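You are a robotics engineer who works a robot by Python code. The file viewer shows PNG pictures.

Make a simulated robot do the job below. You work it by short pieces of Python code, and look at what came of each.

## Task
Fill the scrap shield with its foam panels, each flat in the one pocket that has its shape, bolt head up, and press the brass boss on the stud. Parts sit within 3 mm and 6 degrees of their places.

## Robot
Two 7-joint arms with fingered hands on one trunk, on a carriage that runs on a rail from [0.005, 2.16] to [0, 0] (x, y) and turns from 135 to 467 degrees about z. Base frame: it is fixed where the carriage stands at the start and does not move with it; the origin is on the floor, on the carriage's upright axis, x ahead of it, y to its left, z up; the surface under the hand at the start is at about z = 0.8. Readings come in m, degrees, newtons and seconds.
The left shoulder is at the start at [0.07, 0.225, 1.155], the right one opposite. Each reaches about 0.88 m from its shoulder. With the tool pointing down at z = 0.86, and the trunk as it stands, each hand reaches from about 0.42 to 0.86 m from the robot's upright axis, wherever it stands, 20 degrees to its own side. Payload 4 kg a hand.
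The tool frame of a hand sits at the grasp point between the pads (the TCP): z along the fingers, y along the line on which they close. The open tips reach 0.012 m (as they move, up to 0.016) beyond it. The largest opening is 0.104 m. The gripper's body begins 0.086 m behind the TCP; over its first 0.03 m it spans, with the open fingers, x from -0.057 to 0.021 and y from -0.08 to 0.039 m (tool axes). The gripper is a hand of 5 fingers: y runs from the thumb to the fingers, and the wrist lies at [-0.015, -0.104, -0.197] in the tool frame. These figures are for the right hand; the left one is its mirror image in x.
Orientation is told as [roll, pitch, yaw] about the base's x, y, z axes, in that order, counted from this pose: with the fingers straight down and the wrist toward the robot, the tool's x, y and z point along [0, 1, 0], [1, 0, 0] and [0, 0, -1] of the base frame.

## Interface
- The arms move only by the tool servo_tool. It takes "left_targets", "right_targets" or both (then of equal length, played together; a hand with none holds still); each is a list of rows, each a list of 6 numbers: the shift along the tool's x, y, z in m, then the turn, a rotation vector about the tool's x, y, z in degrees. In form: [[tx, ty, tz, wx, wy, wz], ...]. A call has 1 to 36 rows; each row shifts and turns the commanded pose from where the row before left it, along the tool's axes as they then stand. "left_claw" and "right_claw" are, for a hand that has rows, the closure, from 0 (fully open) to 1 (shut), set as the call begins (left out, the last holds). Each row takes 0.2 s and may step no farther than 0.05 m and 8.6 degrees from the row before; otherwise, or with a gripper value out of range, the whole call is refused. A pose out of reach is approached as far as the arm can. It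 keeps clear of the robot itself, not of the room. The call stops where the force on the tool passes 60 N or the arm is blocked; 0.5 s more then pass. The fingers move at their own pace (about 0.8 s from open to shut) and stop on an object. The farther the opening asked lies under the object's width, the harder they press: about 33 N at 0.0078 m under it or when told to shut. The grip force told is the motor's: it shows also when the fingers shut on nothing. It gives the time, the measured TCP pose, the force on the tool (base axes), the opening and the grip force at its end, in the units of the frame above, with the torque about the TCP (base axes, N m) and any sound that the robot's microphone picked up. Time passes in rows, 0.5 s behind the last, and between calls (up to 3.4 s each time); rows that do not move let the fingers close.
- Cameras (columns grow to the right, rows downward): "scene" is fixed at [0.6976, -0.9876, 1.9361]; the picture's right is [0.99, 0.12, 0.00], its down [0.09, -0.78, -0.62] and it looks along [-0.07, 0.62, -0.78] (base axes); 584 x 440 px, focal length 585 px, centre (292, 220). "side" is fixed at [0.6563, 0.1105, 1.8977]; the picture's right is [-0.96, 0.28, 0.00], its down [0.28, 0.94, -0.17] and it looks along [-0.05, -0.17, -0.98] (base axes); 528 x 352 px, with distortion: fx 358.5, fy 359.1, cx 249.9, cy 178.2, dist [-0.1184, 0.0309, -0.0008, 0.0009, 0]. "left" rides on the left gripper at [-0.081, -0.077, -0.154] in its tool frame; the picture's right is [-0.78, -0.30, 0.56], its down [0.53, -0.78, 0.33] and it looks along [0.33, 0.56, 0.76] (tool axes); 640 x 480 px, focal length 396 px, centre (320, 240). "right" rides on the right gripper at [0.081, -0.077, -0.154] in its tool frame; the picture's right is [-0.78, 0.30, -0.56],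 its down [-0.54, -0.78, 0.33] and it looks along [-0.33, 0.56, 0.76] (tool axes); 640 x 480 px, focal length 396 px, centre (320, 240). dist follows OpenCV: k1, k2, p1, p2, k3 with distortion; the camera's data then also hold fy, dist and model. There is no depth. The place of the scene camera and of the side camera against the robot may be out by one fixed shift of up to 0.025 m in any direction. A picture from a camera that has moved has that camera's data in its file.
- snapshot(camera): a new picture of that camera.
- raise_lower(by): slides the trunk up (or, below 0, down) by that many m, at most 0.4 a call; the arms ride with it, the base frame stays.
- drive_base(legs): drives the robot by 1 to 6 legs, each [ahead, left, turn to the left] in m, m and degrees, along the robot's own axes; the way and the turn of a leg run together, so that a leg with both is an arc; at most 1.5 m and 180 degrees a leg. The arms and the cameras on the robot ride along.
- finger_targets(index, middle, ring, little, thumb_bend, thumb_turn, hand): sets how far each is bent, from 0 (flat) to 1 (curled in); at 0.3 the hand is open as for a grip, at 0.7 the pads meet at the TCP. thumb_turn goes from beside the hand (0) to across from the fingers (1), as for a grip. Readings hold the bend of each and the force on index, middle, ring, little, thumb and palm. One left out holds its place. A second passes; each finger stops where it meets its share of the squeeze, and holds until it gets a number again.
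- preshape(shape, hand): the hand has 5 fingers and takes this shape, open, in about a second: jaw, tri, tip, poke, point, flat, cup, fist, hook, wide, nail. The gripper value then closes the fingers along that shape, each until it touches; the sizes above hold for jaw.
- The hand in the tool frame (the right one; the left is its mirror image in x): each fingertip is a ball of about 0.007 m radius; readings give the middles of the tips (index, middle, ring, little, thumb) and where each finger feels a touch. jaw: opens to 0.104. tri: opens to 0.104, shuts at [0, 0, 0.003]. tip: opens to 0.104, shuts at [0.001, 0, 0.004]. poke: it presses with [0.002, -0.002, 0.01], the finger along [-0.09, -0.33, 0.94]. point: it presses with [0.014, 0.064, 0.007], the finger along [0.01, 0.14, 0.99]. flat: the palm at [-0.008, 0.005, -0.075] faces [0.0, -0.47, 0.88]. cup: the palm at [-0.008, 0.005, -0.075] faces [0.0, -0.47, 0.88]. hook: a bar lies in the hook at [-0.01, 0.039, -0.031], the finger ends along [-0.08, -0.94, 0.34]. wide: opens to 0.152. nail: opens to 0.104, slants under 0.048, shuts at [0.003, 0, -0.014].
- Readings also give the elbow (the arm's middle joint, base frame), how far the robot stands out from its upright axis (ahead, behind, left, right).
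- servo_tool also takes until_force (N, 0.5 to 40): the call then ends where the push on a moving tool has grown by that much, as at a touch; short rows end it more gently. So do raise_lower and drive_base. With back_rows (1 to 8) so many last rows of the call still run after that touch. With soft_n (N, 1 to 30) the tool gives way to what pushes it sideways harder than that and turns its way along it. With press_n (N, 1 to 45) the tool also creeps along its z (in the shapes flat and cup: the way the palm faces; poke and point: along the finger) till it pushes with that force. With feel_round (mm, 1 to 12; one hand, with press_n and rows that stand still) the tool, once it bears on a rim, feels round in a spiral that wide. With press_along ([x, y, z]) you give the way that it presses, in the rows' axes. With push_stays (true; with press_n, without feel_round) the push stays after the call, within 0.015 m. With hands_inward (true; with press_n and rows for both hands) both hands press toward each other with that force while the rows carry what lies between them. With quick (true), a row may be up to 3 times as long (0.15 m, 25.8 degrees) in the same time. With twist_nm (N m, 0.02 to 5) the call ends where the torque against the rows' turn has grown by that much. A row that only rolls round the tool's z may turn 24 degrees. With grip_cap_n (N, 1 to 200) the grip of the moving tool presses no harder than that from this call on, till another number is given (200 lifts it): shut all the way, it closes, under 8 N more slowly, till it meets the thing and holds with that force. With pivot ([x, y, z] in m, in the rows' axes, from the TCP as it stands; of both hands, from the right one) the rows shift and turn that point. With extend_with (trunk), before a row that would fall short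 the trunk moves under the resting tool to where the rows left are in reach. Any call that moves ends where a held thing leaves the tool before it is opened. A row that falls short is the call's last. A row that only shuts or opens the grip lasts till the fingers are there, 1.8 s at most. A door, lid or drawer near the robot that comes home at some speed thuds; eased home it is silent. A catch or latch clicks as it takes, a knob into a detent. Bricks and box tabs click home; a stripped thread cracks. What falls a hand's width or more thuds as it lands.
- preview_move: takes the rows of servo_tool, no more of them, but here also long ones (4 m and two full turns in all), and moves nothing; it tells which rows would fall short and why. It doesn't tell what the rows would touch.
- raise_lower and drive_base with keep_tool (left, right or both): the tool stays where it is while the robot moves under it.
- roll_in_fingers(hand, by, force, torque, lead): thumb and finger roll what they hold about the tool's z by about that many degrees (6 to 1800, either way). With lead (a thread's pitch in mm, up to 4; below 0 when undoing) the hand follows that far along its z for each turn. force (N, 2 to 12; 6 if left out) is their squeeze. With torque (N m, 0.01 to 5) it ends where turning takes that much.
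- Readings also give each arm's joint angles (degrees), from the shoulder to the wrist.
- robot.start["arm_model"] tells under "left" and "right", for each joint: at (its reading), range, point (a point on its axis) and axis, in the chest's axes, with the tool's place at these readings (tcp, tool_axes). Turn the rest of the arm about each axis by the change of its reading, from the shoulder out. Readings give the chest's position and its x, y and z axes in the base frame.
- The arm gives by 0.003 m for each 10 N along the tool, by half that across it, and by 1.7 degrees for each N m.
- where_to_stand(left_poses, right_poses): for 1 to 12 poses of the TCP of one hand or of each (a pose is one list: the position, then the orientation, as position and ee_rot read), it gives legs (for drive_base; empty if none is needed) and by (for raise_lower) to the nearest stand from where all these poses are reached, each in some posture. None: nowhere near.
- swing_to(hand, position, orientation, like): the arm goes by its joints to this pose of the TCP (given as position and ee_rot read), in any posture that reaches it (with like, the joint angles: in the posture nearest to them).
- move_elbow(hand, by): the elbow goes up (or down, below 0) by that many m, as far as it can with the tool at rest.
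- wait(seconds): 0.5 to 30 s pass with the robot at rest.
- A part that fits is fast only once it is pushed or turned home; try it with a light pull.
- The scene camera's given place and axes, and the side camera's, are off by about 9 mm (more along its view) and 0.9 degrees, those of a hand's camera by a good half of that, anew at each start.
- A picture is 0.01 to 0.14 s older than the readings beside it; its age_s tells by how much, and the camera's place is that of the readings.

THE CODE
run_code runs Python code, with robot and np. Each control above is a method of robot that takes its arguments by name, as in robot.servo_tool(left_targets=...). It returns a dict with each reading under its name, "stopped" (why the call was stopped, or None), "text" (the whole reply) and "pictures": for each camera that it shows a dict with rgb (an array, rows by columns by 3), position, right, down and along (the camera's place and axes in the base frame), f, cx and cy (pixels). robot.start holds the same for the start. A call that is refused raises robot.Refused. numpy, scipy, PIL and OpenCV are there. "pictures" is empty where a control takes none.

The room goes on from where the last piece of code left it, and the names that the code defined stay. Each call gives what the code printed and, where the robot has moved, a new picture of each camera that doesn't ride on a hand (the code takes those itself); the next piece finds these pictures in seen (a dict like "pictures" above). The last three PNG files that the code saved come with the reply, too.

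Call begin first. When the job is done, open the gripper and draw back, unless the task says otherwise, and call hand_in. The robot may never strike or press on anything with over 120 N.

Request:
begin()

```text
The code runs in /workdir/runs/start0.
time: 0.0
left_position: [0.5731, 0.2081, 1.0935]
left_ee_rot: [-0.1, 0.0, 0.0]
left_ft_force: [1.3, 1.3, 0.9]
left_torque: [-0.02, 0.02, 0.01]
left_opening: 0.1035
left_grip_force: 0.0
left_shape: jaw
left_bend: [0.3, 0.3, 0.3, 0.3, 0.3, 0.97]
left_finger forces: [0.0, 0.0, 0.1, 0.0, 0.0, 0.0]
left_fingertips: [[-0.0058, 0.0577, 0.0033], [0.0115, 0.0584, 0.0045], [0.028, 0.0597, -0.0001], [0.0423, 0.0571, -0.0193], [0.0007, -0.0582, 0.0023]]
left_joint angles: [68.9, 35.9, -35.4, 108.0, 49.4, -110.3, 42.0]
left_elbow: [0.3399, 0.4127, 1.0678]
right_position: [0.5777, -0.1949, 1.1052]
right_ee_rot: [0.0, 0.0, 0.0]
right_ft_force: [0.8, 0.7, 0.0]
right_torque: [-0.03, -0.01, -0.03]
right_opening: 0.1036
right_grip_force: 0.1
right_shape: jaw
right_bend: [0.3, 0.3, 0.3, 0.3, 0.3, 0.97]
right_finger forces: [0.1, 0.1, 0.0, 0.0, 0.0, 0.0]
right_fingertips: [[0.0064, 0.0584, 0.0031], [-0.0111, 0.0586, 0.0038], [-0.0281, 0.0593, 0.0003], [-0.0433, 0.0567, -0.0191], [0.0004, -0.0592, 0.0013]]
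right_joint angles: [84.8, 43.2, -56.7, 105.7, -118.1, 98.8, -128.7]
right_elbow: [0.3274, -0.4459, 1.1435]
trunk travel left (down, up): [-0.65, 0.29]
robot x, y, heading: [-0.0011, 0.0019, -0.1]
stands out: [0.655, 0.228, 2.381, 0.525]
chest position: [-0.0004, -0.0001, 1.1553]
chest axes: [[1.0, 0.0, 0.0], [0.0, 1.0, 0.0], [0.0, 0.0, 1.0]]
at 0 s; pictures: scene, side
```

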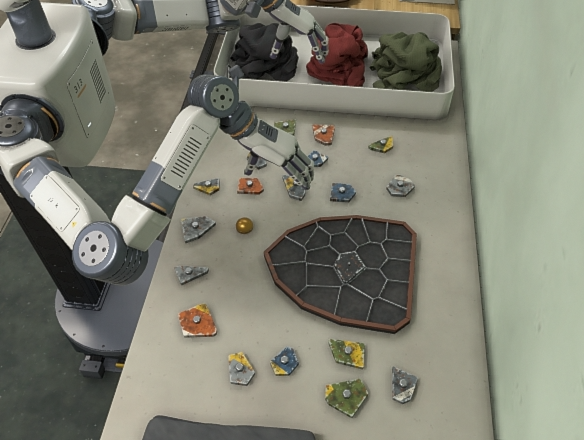

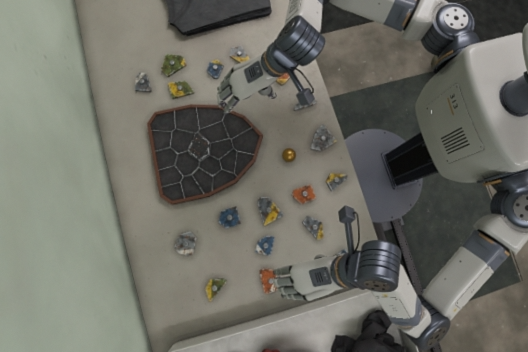

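```python
import cv2, json
from PIL import Image
print(robot.start.keys())
for k,v in robot.start['pictures'].items():
    print(k,{a:(b if a!='rgb' else b.shape) for a,b in v.items()})
print(robot.start['arm_model'])
def save(p,name,s=1):
    im=Image.fromarray(p['rgb'] if isinstance(p,dict) else p)
    if s!=1: im=im.resize((int(im.width*s),int(im.height*s)),Image.LANCZOS)
    im.save(name)
r=robot.snapshot(camera='right'); print(r['text']); pr=r['pictures']['right']; save(pr,'r.png',1.5)
r=robot.snapshot(camera='left'); pl=r['pictures']['left']; save(pl,'l.png',1.5)
print({a:(b if a!='rgb' else b.shape) for a,b in pr.items()})
save(robot.start['pictures']['scene'],'s.png',2.5)
import time
```

```text
dict_keys(['stopped', 'text', 'time', 'left_position', 'left_ee_rot', 'left_ft_force', 'left_torque', 'left_opening', 'left_grip_force', 'left_shape', 'left_bend', 'left_finger forces', 'left_fingertips', 'left_joint angles', 'left_elbow', 'right_position', 'right_ee_rot', 'right_ft_force', 'right_torque', 'right_opening', 'right_grip_force', 'right_shape', 'right_bend', 'right_finger forces', 'right_fingertips', 'right_joint angles', 'right_elbow', 'trunk travel left (down, up)', 'robot x, y, heading', 'stands out', 'chest position', 'chest axes', 'pictures', 'arm_model'])
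scene {'position': array([ 0.6976, -0.9876,  1.9361]), 'right': array([0.993 , 0.1183, 0.    ]), 'down': array([ 0.0927, -0.7785, -0.6207]), 'along': array([-0.0734,  0.6163, -0.784 ]), 'f': 585.3, 'cx': 292.0, 'cy': 220.0, 'age_s': 0.103, 'rgb': (440, 584, 3)}
right {'position': array([ 0.5015, -0.1138,  1.259 ]), 'right': array([ 0.2968, -0.7761,  0.5563]), 'down': array([-0.7768, -0.5351, -0.3321]), 'along': array([ 0.5554, -0.3336, -0.7617]), 'f': 396.2, 'cx': 320.0, 'cy': 240.0, 'age_s': 0.02, 'rgb': (480, 640, 3)}
left {'position': array([0.497 , 0.1261, 1.2484]), 'right': array([-0.2952, -0.7764, -0.5568]), 'down': array([-0.7772,  0.5341, -0.3328]), 'along': array([ 0.5558,  0.3345, -0.761 ]), 'f': 396.2, 'cx': 320.0, 'cy': 240.0, 'age_s': 0.028, 'rgb': (480, 640, 3)}
side {'position': array([0.6563, 0.1105, 1.8977]), 'right': array([-0.9593,  0.2822,  0.    ]), 'down': array([ 0.278 ,  0.9449, -0.1729]), 'along': array([-0.0488, -0.1659, -0.9849]), 'f': 358.5, 'cx': 249.9, 'cy': 178.2, 'fy': 359.1, 'dist': array([-0.1184,  0.0309, -0.0008,  0.0009,  0.    ]), 'model': 'radial', 'age_s': 0.106, 'rgb': (352, 528, 3)}
{'left': {'at': [68.85, 35.94, -35.42, 108.04, 49.41, -110.31, 42.04], 'range': [[-66.0, 170.0], [-23.0, 147.0], [-147.0, 147.0], [2.0, 144.0], [-164.0, 164.0], [-115.0, 115.0], [-172.0, 172.0]], 'point': [[0.07, 0.155, 0.0], [0.07, 0.225, 0.0], [0.147, 0.2849, -0.0298], [0.3389, 0.4152, -0.0866], [0.3927, 0.3591, -0.0169], [0.4683, 0.2225, 0.1347], [0.5014, 0.2225, 0.0908]], 'axis': [[0.0, -1.0, 0.0], [0.3608, 0.0, 0.9327], [-0.7551, -0.5869, 0.2921], [0.237, -0.6598, -0.7131], [-0.3475, 0.6279, -0.6964], [-0.5347, -0.7428, -0.4029], [-0.6018, 0.0, 0.7986]], 'slides': [False, False, False, False, False, False, False], 'tcp': [0.5727, 0.2075, -0.0626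], 'tool_axes': [[0.0, 1.0, 0.0], [1.0, 0.0, 0.0], [0.0, 0.0, -1.0]]}, 'right': {'at': [84.81, 43.24, -56.69, 105.67, -118.09, 98.82, -128.72], 'range': [[-66.0, 170.0], [-23.0, 147.0], [-147.0, 147.0], [2.0, 144.0], [-164.0, 164.0], [-115.0, 115.0], [-172.0, 172.0]], 'point': [[0.07, -0.155, 0.0], [0.07, -0.225, 0.0], [0.144, -0.2949, -0.0067], [0.329, -0.4458, -0.0125], [0.3874, -0.3767, 0.0395], [0.4747, -0.2089, 0.1471], [0.5078, -0.2089, 0.1032]], 'axis': [[0.0, -1.0, 0.0], [-0.0905, 0.0, -0.9959], [0.7255, -0.6851, -0.0659], [-0.2991, -0.4, 0.8663], [0.4009, 0.7712, 0.4945], [-0.6231, 0.6253, -0.4699], [0.6022, 0.0001, -0.7984]], 'slides': [False, False, False, False, False, False, False], 'tcp': [0.5792, -0.1939, -0.0501], 'tool_axes': [[-0.0004, 1.0, -0.0002], [1.0, 0.0004, 0.0005], [0.0005, -0.0002, -1.0]]}}
taken
{'position': array([ 0.5015, -0.1138,  1.259 ]), 'right': array([ 0.2968, -0.7761,  0.5563]), 'down': array([-0.7768, -0.5351, -0.3321]), 'along': array([ 0.5554, -0.3336, -0.7617]), 'f': 396.2, 'cx': 320.0, 'cy': 240.0, 'age_s': 0.02, 'rgb': (480, 640, 3)}
at 0 s; pictures: r.png, l.png, s.png
```

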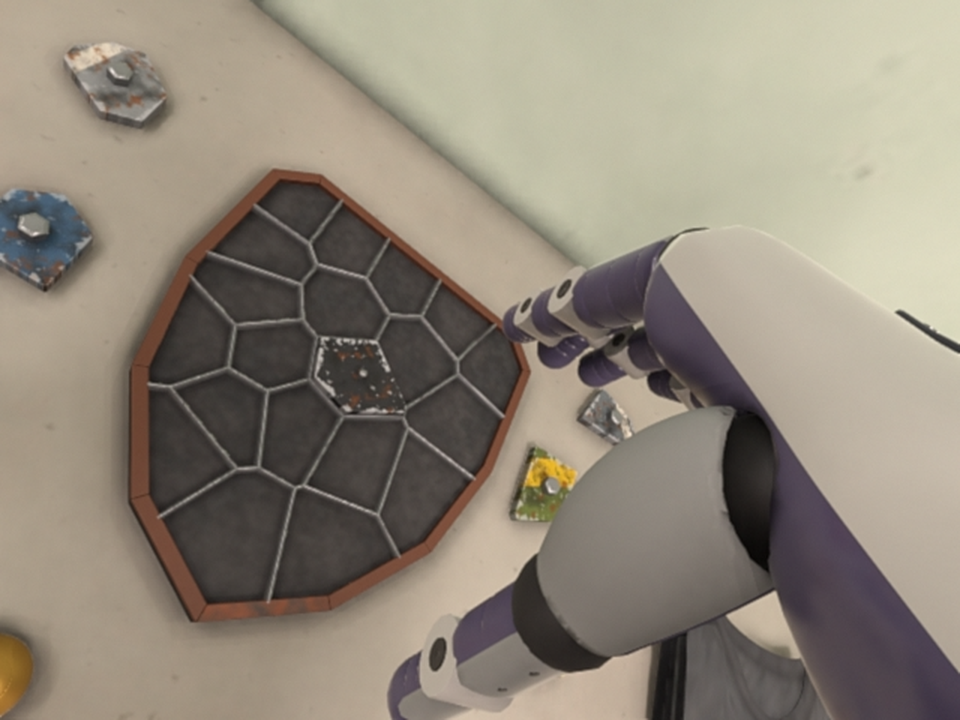

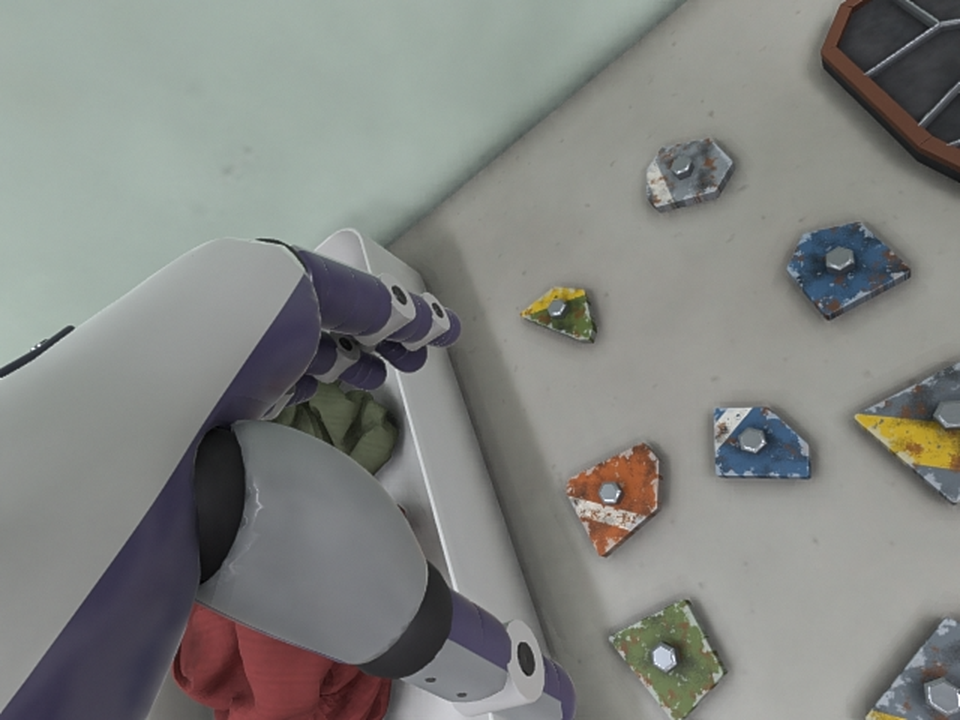

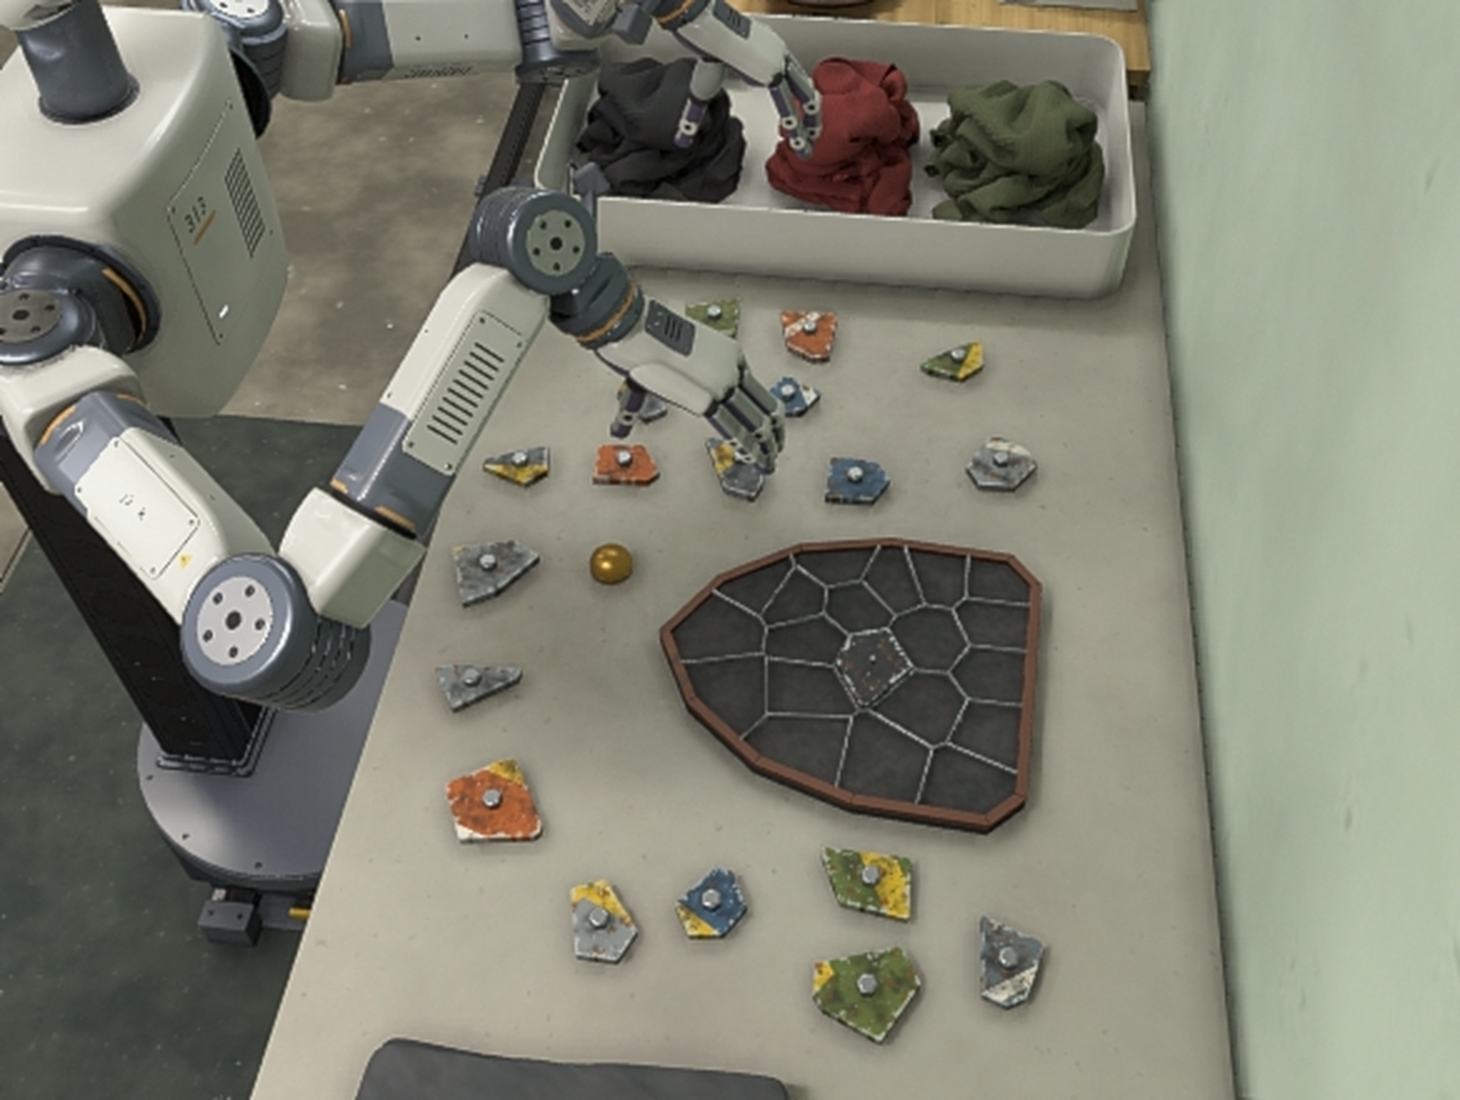

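```python
from scipy.spatial.transform import Rotation as Rot
import pickle, os
R0=np.array([[0,1,0],[1,0,0],[0,0,-1.]]).T
def Rof(e): return Rot.from_euler('xyz',e,degrees=True).as_matrix()@R0
def eof(R): return Rot.from_matrix(R@R0.T).as_euler('xyz',degrees=True)
def proj(p,X):
    X=np.asarray(X,float); d=X-p['position']
    x=d@p['right']; y=d@p['down']; z=d@p['along']
    x=x/z;y=y/z
    if 'dist' in p:
        k1,k2,p1,p2,k3=p['dist']; r2=x*x+y*y; g=1+k1*r2+k2*r2**2+k3*r2**3
        x,y=x*g+2*p1*x*y+p2*(r2+2*x*x), y*g+p1*(r2+2*y*y)+2*p2*x*y
    return np.stack([p['f']*x+p['cx'],p.get('fy',p['f'])*y+p['cy']],-1)
def ray(p,uv):
    uv=np.asarray(uv,float)
    x=(uv[...,0]-p['cx'])/p['f']; y=(uv[...,1]-p['cy'])/p.get('fy',p['f'])
    if 'dist' in p:
        K=np.array([[p['f'],0,p['cx']],[0,p['fy'],p['cy']],[0,0,1]])
        q=cv2.undistortPoints(uv.reshape(-1,1,2),K,p['dist']).reshape(uv.shape); x=q[...,0];y=q[...,1]
    return x[...,None]*p['right']+y[...,None]*p['down']+p['along']
def back(p,uv,z):
    d=ray(p,uv); t=(z-p['position'][2])/d[...,2]
    return p['position']+t[...,None]*d
# ortho: image up = +x, image left = +y
def ortho(p,z,x0,x1,y0,y1,res,interp=cv2.INTER_CUBIC):
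    xs=x1-(np.arange(int(round((x1-x0)/res)))+.5)*res; ys=y1-(np.arange(int(round((y1-y0)/res)))+.5)*res
    X,Y=np.meshgrid(xs,ys,indexing='ij'); P=np.stack([X,Y,np.full_like(X,z)],-1)
    uv=proj(p,P).astype(np.float32)
    bad=((P-p['position'])@p['along'])<0.01; uv[bad]=-100
    return cv2.remap(p['rgb'],uv[...,0],uv[...,1],interp)
def grid(im,x0,x1,y0,y1,res,step=0.05):
    im=im.copy()
    for x in np.arange(np.ceil(x0/step)*step,x1,step):
        r=int((x1-x)/res); cv2.line(im,(0,r),(12,r),(255,255,0),1); cv2.putText(im,'%.2f'%x,(14,r+4),0,0.4,(255,255,0),1)
    for y in np.arange(np.ceil(y0/step)*step,y1,step):
        c=int((y1-y)/res); cv2.line(im,(c,0),(c,12),(255,255,0),1); cv2.putText(im,'%.2f'%y,(c-15,24),0,0.4,(255,255,0),1)
    return im
B=(0.25,1.0,-0.6,0.5,0.001)
save(grid(ortho(robot.start['pictures']['scene'],0.8,*B),*B),'a.png')
save(grid(ortho(robot.start['pictures']['side'],0.8,*B),*B),'b.png')
a=ortho(pr,0.8,*B);b=ortho(pl,0.8,*B)
save(grid((a//2+b//2),*B),'c.png')
```

```text
at 0 s; pictures: a.png, b.png, c.png
```

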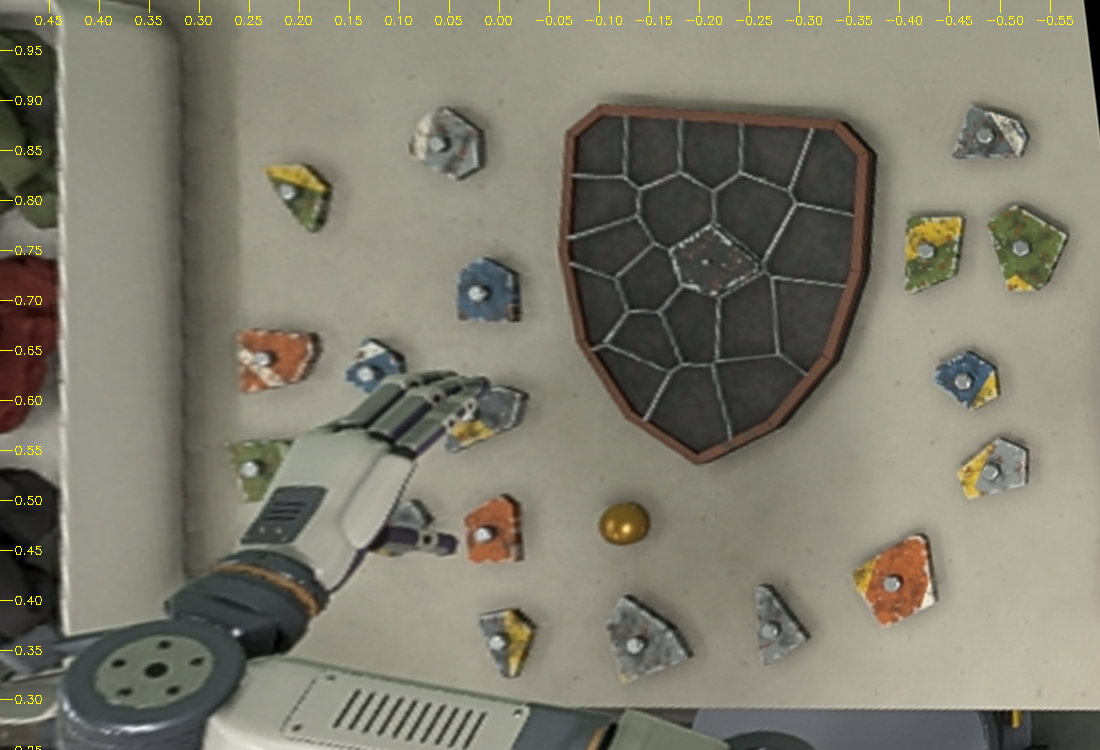

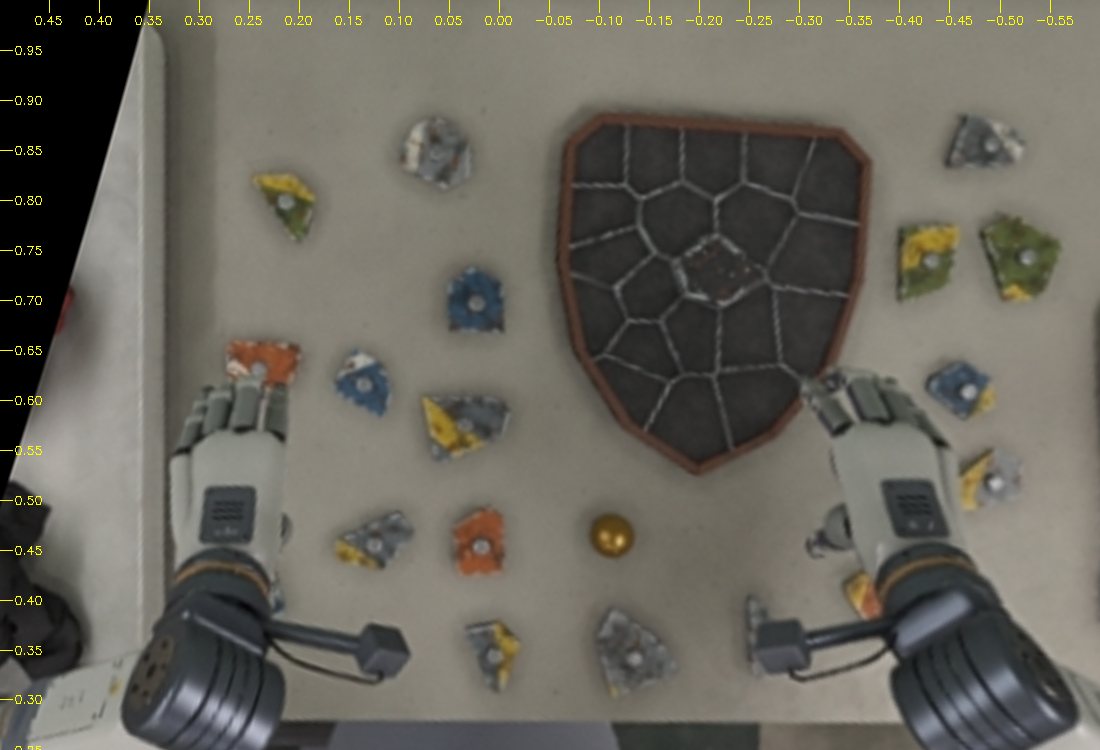

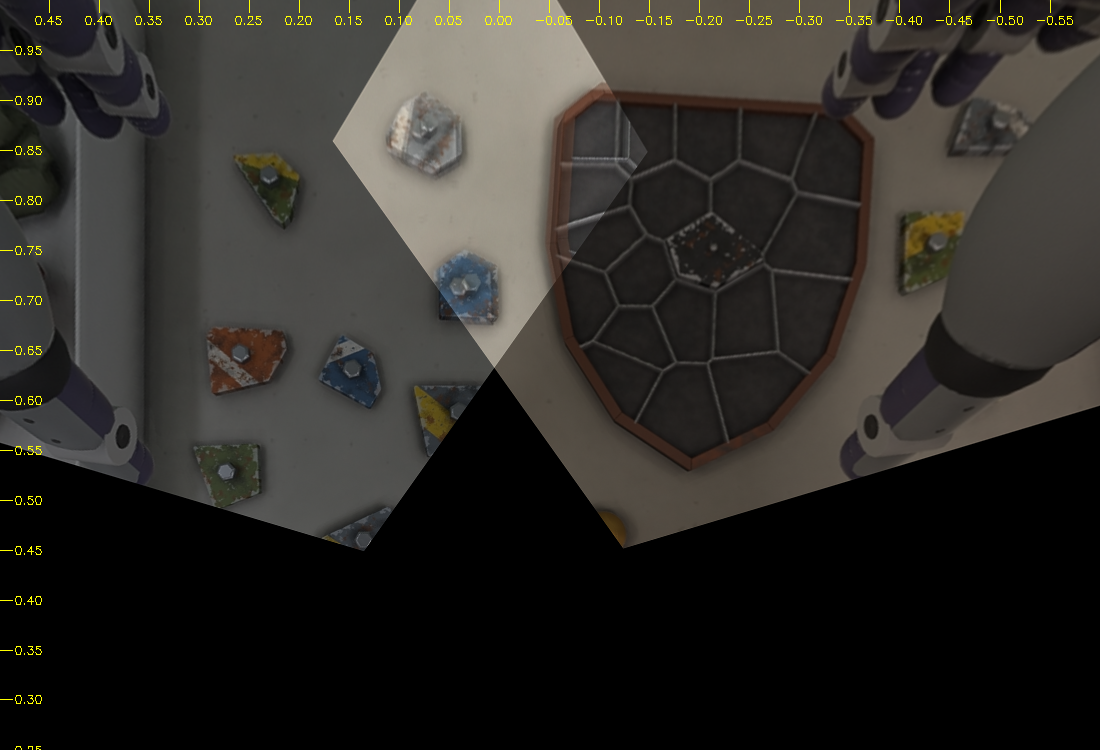

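```python
S={'last':robot.start}
def upd(r):
    if 'right_position' in r: S['last']=r
    return r
def pose(h):
    r=S['last']; return np.array(r[h+'_position'],float),Rof(r[h+'_ee_rot'])
def mkrows(p0,Ra,p1,Rb,dp=0.03,da=6.0,n=None):
    rv=Rot.from_matrix(Ra.T@Rb).as_rotvec()
    if n is None: n=max(1,int(np.ceil(max(np.linalg.norm(p1-p0)/dp,np.degrees(np.linalg.norm(rv))/da)-1e-9)))
    rows=[];R=Ra.copy(); dR=Rot.from_rotvec(rv/n).as_matrix()
    for i in range(n):
        rows.append([float(v) for v in list(R.T@(p1-p0)/n)+list(np.degrees(rv/n))]); R=R@dR
    return rows
def asR(e): 
    e=np.asarray(e,float); return e if e.shape==(3,3) else Rof(e)
def prev(h,p,e,frm=None):
    p0,Ra=pose(h)
    rows=mkrows(p0,Ra,np.array(p,float),asR(e),0.1,25)
    return robot.preview_move(**{h+'_targets':rows})
r=prev('right',[0.6,-0.25,0.95],[0,0,0]); print(r)
r=prev('right',[0.87,-0.1,0.83],[0,0,0]); print(r['text'])
r=prev('right',[0.34,-0.13,0.83],[0,0,0]); print(r['text'])
r=prev('right',[0.86,-0.49,0.83],[0,0,-30]); print(r['text'])
r=prev('right',[0.6,-0.3,0.83],[0,0,90]); print(r['text'])
r=prev('right',[0.6,-0.3,0.83],[0,0,-90]); print(r['text'])
```

```text
{'stopped': None, 'text': 'every row is in reach\nright fingertips at the last pose, as now bent (base frame): [[0.659, -0.243, 0.947], [0.66, -0.26, 0.946], [0.66, -0.277, 0.95], [0.658, -0.292, 0.969], [0.542, -0.249, 0.948]]', 'every row is in reach': '', 'right fingertips at the last pose, as now bent (base frame)': [[0.659, -0.243, 0.947], [0.66, -0.26, 0.946], [0.66, -0.277, 0.95], [0.658, -0.292, 0.969], [0.542, -0.249, 0.948]], 'pictures': {}}
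right hand would fall short: row 5 (row 5: the arm is stretched; short by 0.067 m and 0.0 degrees; no clear posture reaches the last pose from here; with extend_with the robot looks for a place from which the rows are in reach)
right fingertips at the last pose, as now bent (base frame): [[0.93, -0.093, 0.827], [0.931, -0.11, 0.826], [0.931, -0.127, 0.83], [0.929, -0.142, 0.849], [0.813, -0.099, 0.828]]
right hand would fall short: row 4 (row 4: joint 4 at its end (1 is at the shoulder); short by 0.082 m and 0.0 degrees; the last pose is in reach with the trunk moved by 0.05 m; with extend_with the robot looks for a place from which the rows are in reach)
right fingertips at the last pose, as now bent (base frame): [[0.4, -0.123, 0.827], [0.401, -0.14, 0.826], [0.401, -0.157, 0.83], [0.399, -0.172, 0.849], [0.283, -0.129, 0.828]]
right hand would fall short: row 5 (row 5: the arm is stretched; short by 0.098 m and 6.0 degrees; no clear posture reaches the last pose from here; with extend_with the robot looks for a place from which the rows are in reach)
right fingertips at the last pose, as now bent (base frame): [[0.915, -0.513, 0.827], [0.907, -0.528, 0.826], [0.899, -0.543, 0.83], [0.89, -0.555, 0.849], [0.811, -0.459, 0.828]]
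right hand would fall short: row 2, 3, 4 (row 2: joint 7 at its end (1 is at the shoulder); short by 0.034 m and 11.0 degrees; another posture of the arm reaches the last pose; with extend_with the robot looks for a place from which the rows are in reach)
right fingertips at the last pose, as now bent (base frame): [[0.596, -0.241, 0.827], [0.613, -0.24, 0.826], [0.63, -0.24, 0.83], [0.645, -0.242, 0.849], [0.602, -0.358, 0.828]]
every row is in reach
right fingertips at the last pose, as now bent (base frame): [[0.608, -0.357, 0.827], [0.591, -0.358, 0.826], [0.574, -0.358, 0.83], [0.559, -0.356, 0.849], [0.602, -0.24, 0.828]]
at 0 s; pictures: scene, side
```

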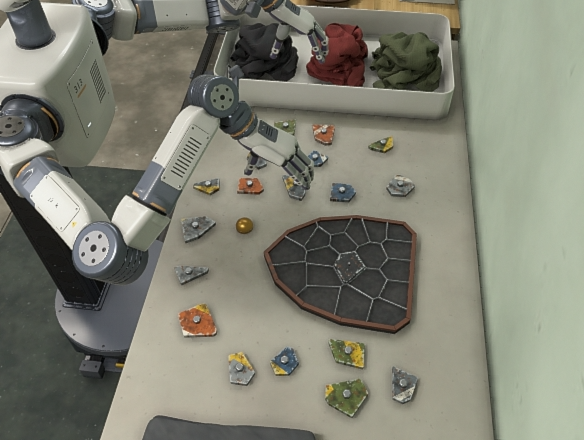

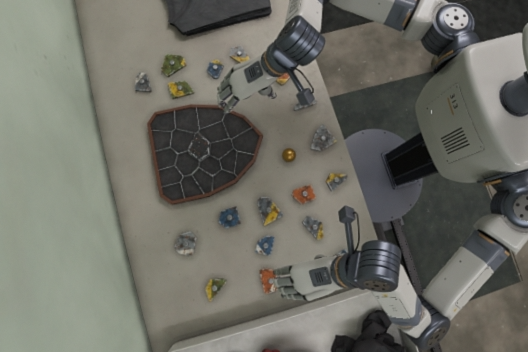

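```python
IM=[]
def snap(h='right',tag=''):
    r=robot.snapshot(camera=h); p=dict(r['pictures'][h]); p['hand']=h; p['tag']=tag
    if h in('left','right'):
        p['tcp'],p['Rt']=pose(h); p['joints']=S['last'][h+'_joint angles']; p['base']=S['last']['robot x, y, heading']; p['tips']=S['last'][h+'_fingertips']
    p['id']=len(IM); IM.append(p); return p
def servo(h,rows,claw=None,**kw):
    a={h+'_targets':rows}
    if claw is not None: a[h+'_claw']=float(claw)
    return upd(robot.servo_tool(**a,**kw))
def go(h,p,e=None,dp=0.035,da=7,claw=None,check=True,settle=1,**kw):
    p0,Ra=pose(h); Rb=Ra if e is None else asR(e); p=np.array(p,float)
    rows=mkrows(p0,Ra,p,Rb,dp,da)
    if check:
        t=robot.preview_move(**{h+'_targets':mkrows(p0,Ra,p,Rb,0.06,15)})['text']
        if not t.startswith('every row'):
            print('NOT MOVED',p,eof(Rb).round(1),t.split('\n')[0]); return None
    rows=rows+[[0]*6]*settle
    for i in range(0,len(rows),36):
        r=servo(h,rows[i:i+36],claw,**kw)
        if r['stopped']: print('STOPPED',r['stopped']); break
    return r
def st(h='right'):
    r=S['last']; print('t',r['time'],h,r[h+'_position'],r[h+'_ee_rot'],'F',r[h+'_ft_force'],'open',r[h+'_opening'],'grip',r[h+'_grip_force'],'J',r[h+'_joint angles'])
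r=go('right',[0.66,-0.26,1.03],[0,0,0]); print(r['text']); p=snap('right','cal')
print({k:v for k,v in p.items() if k!='rgb'})
save(p,'a.png',1.5)
```

```text
time: 1.5
left_position: [0.5728, 0.2084, 1.0936]
left_ee_rot: [-0.1, 0.0, 0.0]
left_ft_force: [1.1, 0.5, -0.6]
left_torque: [0.05, 0.01, 0.0]
left_opening: 0.1035
left_grip_force: 0.1
left_shape: jaw
left_bend: [0.3, 0.3, 0.3, 0.3, 0.3, 0.97]
left_finger forces: [0.1, 0.1, 0.0, 0.1, 0.0, 0.0]
left_fingertips: [[-0.0058, 0.0577, 0.0033], [0.0115, 0.0584, 0.0045], [0.028, 0.0597, -0.0001], [0.0423, 0.0571, -0.0193], [0.0007, -0.0582, 0.0023]]
left_joint angles: [68.8, 35.9, -35.4, 108.0, 49.4, -110.3, 42.0]
left_elbow: [0.3399, 0.4127, 1.0678]
right_position: [0.6625, -0.2594, 1.0305]
right_ee_rot: [0.0, 0.0, 0.1]
right_ft_force: [1.0, 0.7, 0.2]
right_torque: [-0.01, 0.01, 0.01]
right_opening: 0.1035
right_grip_force: 0.0
right_shape: jaw
right_bend: [0.3, 0.3, 0.3, 0.3, 0.3, 0.97]
right_finger forces: [0.0, 0.1, 0.1, 0.1, 0.0, 0.1]
right_fingertips: [[0.0064, 0.0584, 0.0031], [-0.0111, 0.0586, 0.0038], [-0.0281, 0.0593, 0.0003], [-0.0433, 0.0567, -0.0191], [0.0004, -0.0592, 0.0013]]
right_joint angles: [77.9, 45.1, -59.5, 89.8, -122.5, 82.4, -142.4]
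right_elbow: [0.3163, -0.4564, 1.1118]
right joints allow a turn about the tool's z of: [130.0, -20.0]
trunk travel left (down, up): [-0.65, 0.29]
robot x, y, heading: [-0.0011, 0.0019, -0.1]
stands out: [0.738, 0.228, 2.381, 0.533]
chest position: [-0.0008, 0.0002, 1.1553]
chest axes: [[1.0, 0.0, 0.0003], [0.0, 1.0, -0.0002], [-0.0003, 0.0002, 1.0]]
{'position': array([ 0.5844, -0.1768,  1.1839]), 'right': array([ 0.2964, -0.7763,  0.5563]), 'down': array([-0.7756, -0.5355, -0.3341]), 'along': array([ 0.5573, -0.3324, -0.7609]), 'f': 396.2, 'cx': 320.0, 'cy': 240.0, 'age_s': 0.048, 'hand': 'right', 'tag': 'cal', 'tcp': array([ 0.6625, -0.2594,  1.0305]), 'Rt': array([[-0.00174533,  0.99999848,  0.        ],
       [ 0.99999848,  0.00174533,  0.        ],
       [ 0.        ,  0.        , -1.        ]]), 'joints': [77.9, 45.1, -59.5, 89.8, -122.5, 82.4, -142.4], 'base': [-0.0011, 0.0019, -0.1], 'tips': [[0.0064, 0.0584, 0.0031], [-0.0111, 0.0586, 0.0038], [-0.0281, 0.0593, 0.0003], [-0.0433, 0.0567, -0.0191], [0.0004, -0.0592, 0.0013]], 'id': 0}
at 2 s; pictures: scene, side, a.png
```

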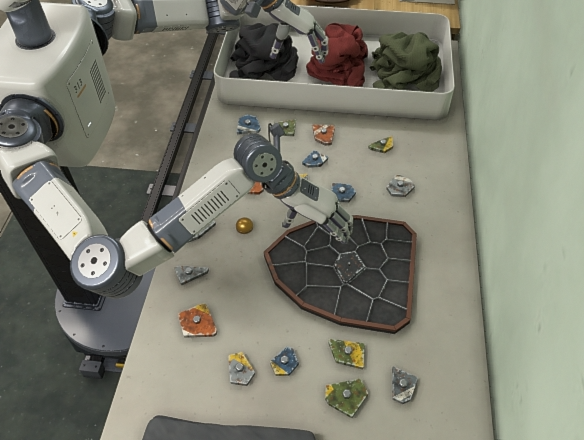

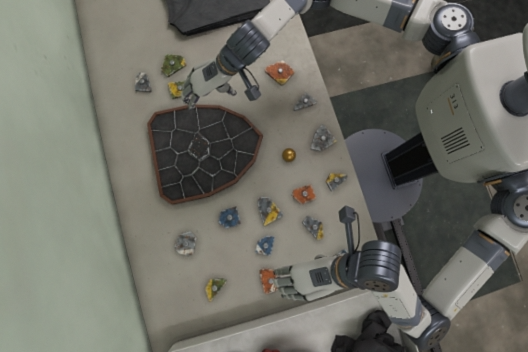

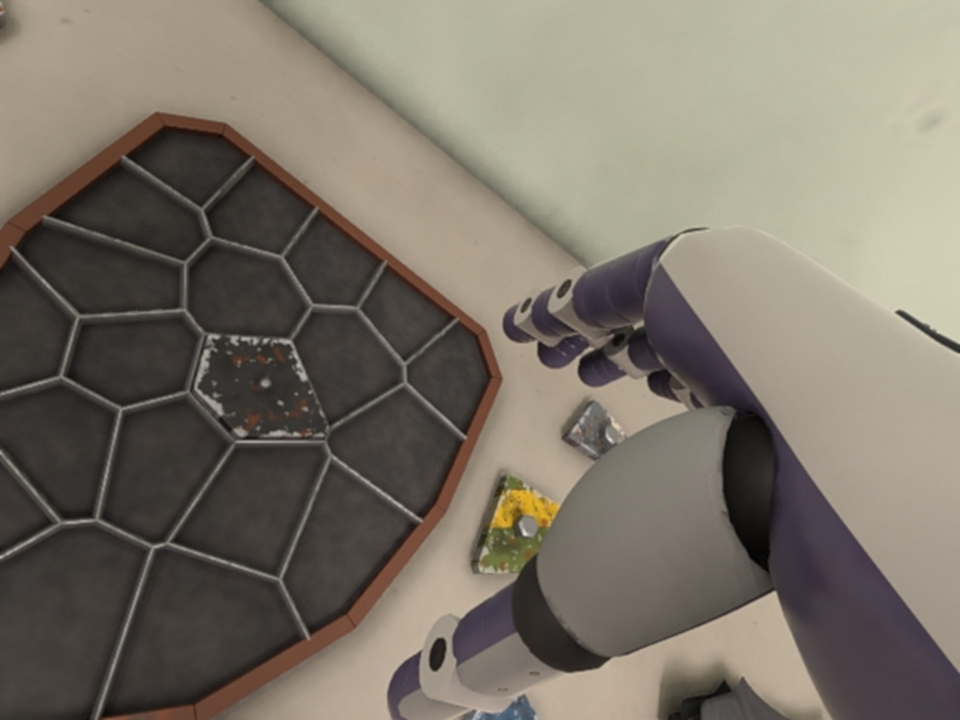

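```python
CMD={'right':pose('right'),'left':pose('left')}
def servo(h,rows,claw=None,**kw):
    a={h+'_targets':rows}
    if claw is not None: a[h+'_claw']=float(claw)
    r=upd(robot.servo_tool(**a,**kw))
    p,R=CMD[h]
    for w in rows:
        p=p+R@np.array(w[:3],float); R=R@Rot.from_rotvec(np.array(w[3:],float),degrees=True).as_matrix()
    CMD[h]=(p,R)
    pm,Rm=pose(h)
    if r['stopped'] or np.linalg.norm(pm-p)>0.005 or Rot.from_matrix(Rm.T@R).magnitude()>0.02 or 'press_n' in kw:
        print('  resync',(pm-p).round(4),r['stopped']); CMD[h]=(pm,Rm)
    return r
def go(h,p,e=None,dp=0.035,da=7,claw=None,check=True,settle=1,**kw):
    p0,Ra=CMD[h]; Rb=Ra if e is None else asR(e); p=np.array(p,float)
    rows=mkrows(p0,Ra,p,Rb,dp,da)
    if check:
        t=robot.preview_move(**{h+'_targets':mkrows(p0,Ra,p,Rb,0.06,15)})['text']
        if not t.startswith('every row'):
            print('NOT MOVED',p,eof(Rb).round(1),t.split('\n')[0]); return None
    rows=rows+[[0]*6]*settle
    for i in range(0,len(rows),36):
        r=servo(h,rows[i:i+36],claw,**kw)
        if r['stopped']: print('STOPPED',r['stopped']); break
    return r
_snap0=snap
def snap(h='right',tag=''):
    p=_snap0(h,tag)
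    if h in CMD: p['cmd']=CMD[h]; p['chest']=(np.array(S['last']['chest position']),np.array(S['last']['chest axes']))
    return p
poses=[([0.62,-0.28,1.0],[0,0,0]),([0.66,-0.30,0.95],[0,0,0]),([0.72,-0.22,0.95],[0,0,0]),([0.70,-0.32,0.96],[0,0,10]),
([0.66,-0.22,0.98],[0,0,-30]),([0.70,-0.17,0.98],[0,0,-60]),([0.68,-0.14,0.98],[0,0,-90]),([0.62,-0.22,1.0],[0,15,-30]),
([0.60,-0.25,0.98],[15,0,-15]),([0.62,-0.32,0.98],[0,-15,0]),([0.58,-0.28,0.93],[0,0,0])]
for p_,e_ in poses:
    r=go('right',p_,e_,settle=2)
    if r is None: continue
    p=snap('right','cal'); print(p['id'],(1000*(p['tcp']-p['cmd'][0])).round(1),(1000*p['cmd'][1].T@(p['position']-p['cmd'][0])).round(1),(1000*p['Rt'].T@(p['position']-p['tcp'])).round(1),p['joints'])
def sheet(ims,name,cols=3,s=1):
    ims=[(i['rgb'] if isinstance(i,dict) else i) for i in ims]
    h=max(i.shape[0] for i in ims);w=max(i.shape[1] for i in ims); rows=-(-len(ims)//cols)
    out=np.zeros((h*rows,w*cols,3),np.uint8)
    for k,i in enumerate(ims): out[k//cols*h:k//cols*h+i.shape[0],k%cols*w:k%cols*w+i.shape[1]]=i
    save(out,name,s)
sheet(IM,'a.png',4,0.6)
```

```text
1 [ 0.3 -1.  -1.8] [  81.5  -78.2 -152.5] [  82.5  -78.2 -154.4] [72.3, 53.8, -59.1, 100.8, -122.2, 80.0, -138.8]
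2 [-0.6 -1.5 -2.1] [  79.1  -77.8 -152.6] [  80.7  -77.1 -154.7] [68.9, 51.0, -61.0, 90.3, -124.4, 71.5, -144.3]
3 [-1.8  1.  -4.4] [  82.6  -80.4 -150. ] [  81.6  -78.6 -154.4] [73.7, 35.0, -64.3, 76.3, -129.2, 72.1, -142.5]
4 [-1.2  0.4 -1.4] [  82.5  -79.  -154.6] [  81.2  -78.  -156.3] [71.6, 47.2, -59.1, 76.8, -116.0, 67.6, -164.7]
5 [-1.5  0.9 -0.3] [  80.5  -77.8 -152.9] [  80.1  -75.9 -153.5] [75.4, 35.2, -65.0, 90.4, -139.2, 97.6, -106.8]
6 [-1.6  0.3 -0.7] [  79.4  -78.5 -153.9] [  81.   -77.6 -154.3] [88.6, 17.3, -83.7, 64.5, -130.0, 103.9, -79.0]
7 [-2.1 -0.3 -2.2] [  78.6  -76.  -152.9] [  80.7  -76.6 -155. ] [94.6, 4.4, -96.7, 46.1, -111.6, 112.2, -54.1]
8 [-1.3  1.  -0. ] [  81.1  -80.  -152.4] [  80.6  -77.5 -153.4] [103.5, 40.2, -99.5, 88.5, -101.5, 85.0, -101.5]
9 [-0.7  1.2  0.2] [  81.5  -78.4 -154.5] [  81.4  -76.8 -154.4] [98.2, 60.6, -98.3, 109.3, -117.4, 60.7, -102.7]
10 [-1.1  0.7 -0.6] [  81.3  -80.  -155.2] [  80.7  -78.3 -155.6] [97.0, 67.9, -100.7, 110.2, -132.3, 50.4, -120.0]
11 [-0.   0.  -1.8] [  81.9  -77.7 -152.9] [  81.9  -78.  -154.6] [95.7, 61.9, -102.1, 109.9, -121.0, 59.6, -121.5]
at 18 s; pictures: scene, side, a.png
```

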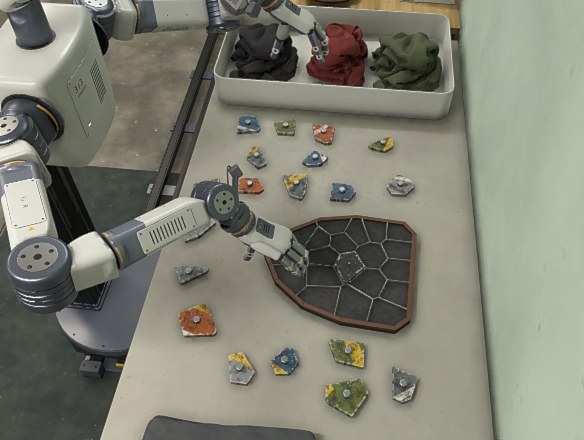

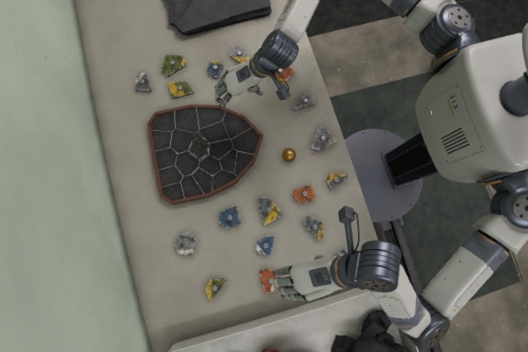

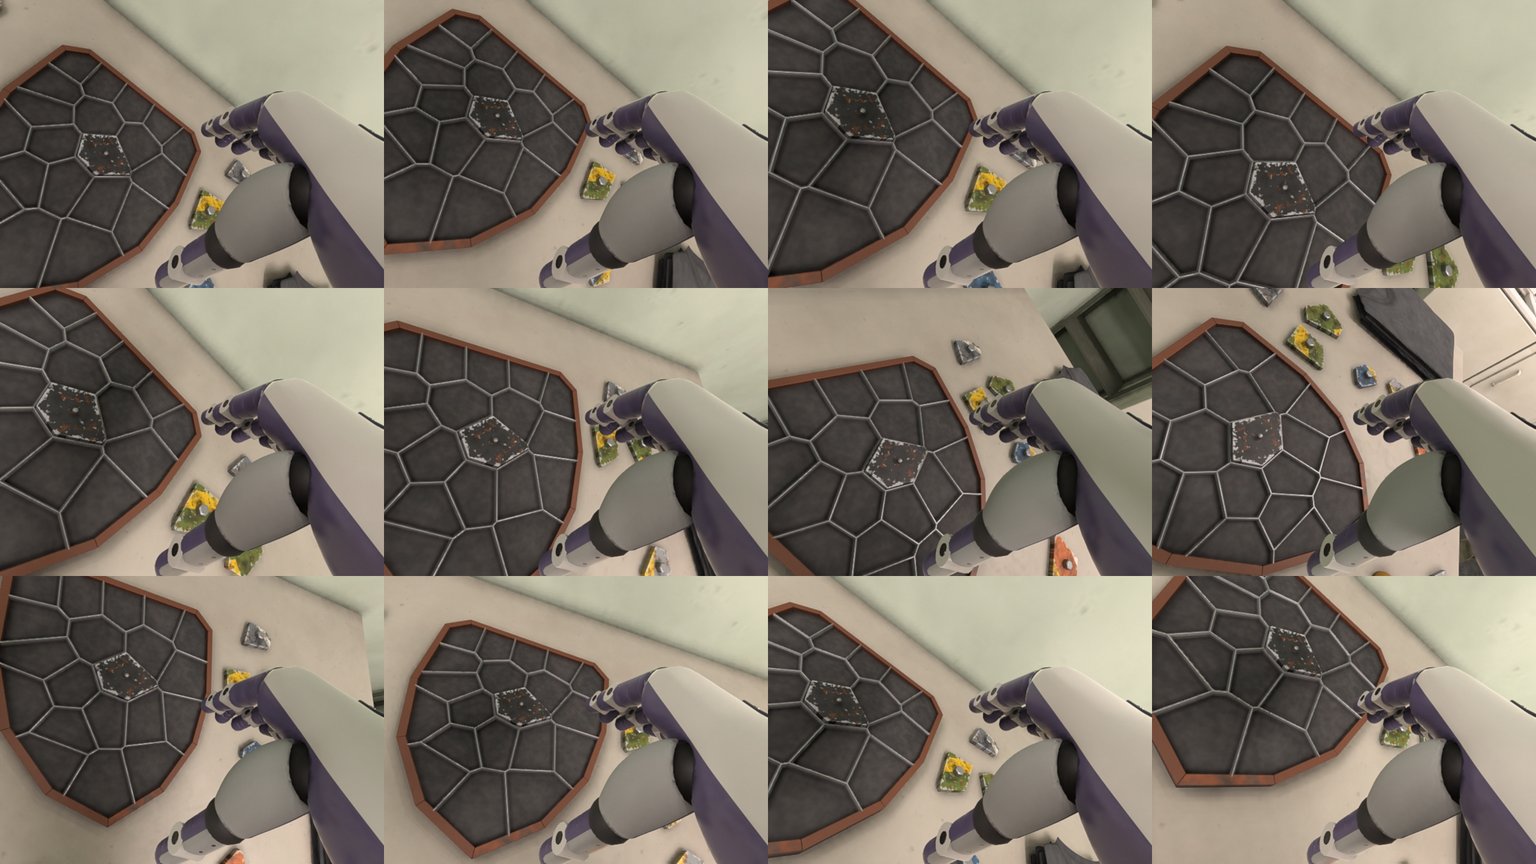

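```python
B=(0.50,0.92,-0.41,-0.02,0.0004)
save(grid(ortho(IM[9],0.815,*B),*B,step=0.02),'a.png')
save(IM[3],'b.png',2)
a=ortho(IM[1],0.815,*B);b=ortho(IM[7],0.815,*B)
save(grid((a//2+b//2),*B,step=0.02),'c.png')
```

```text
at 18 s; pictures: a.png, b.png, c.png
```

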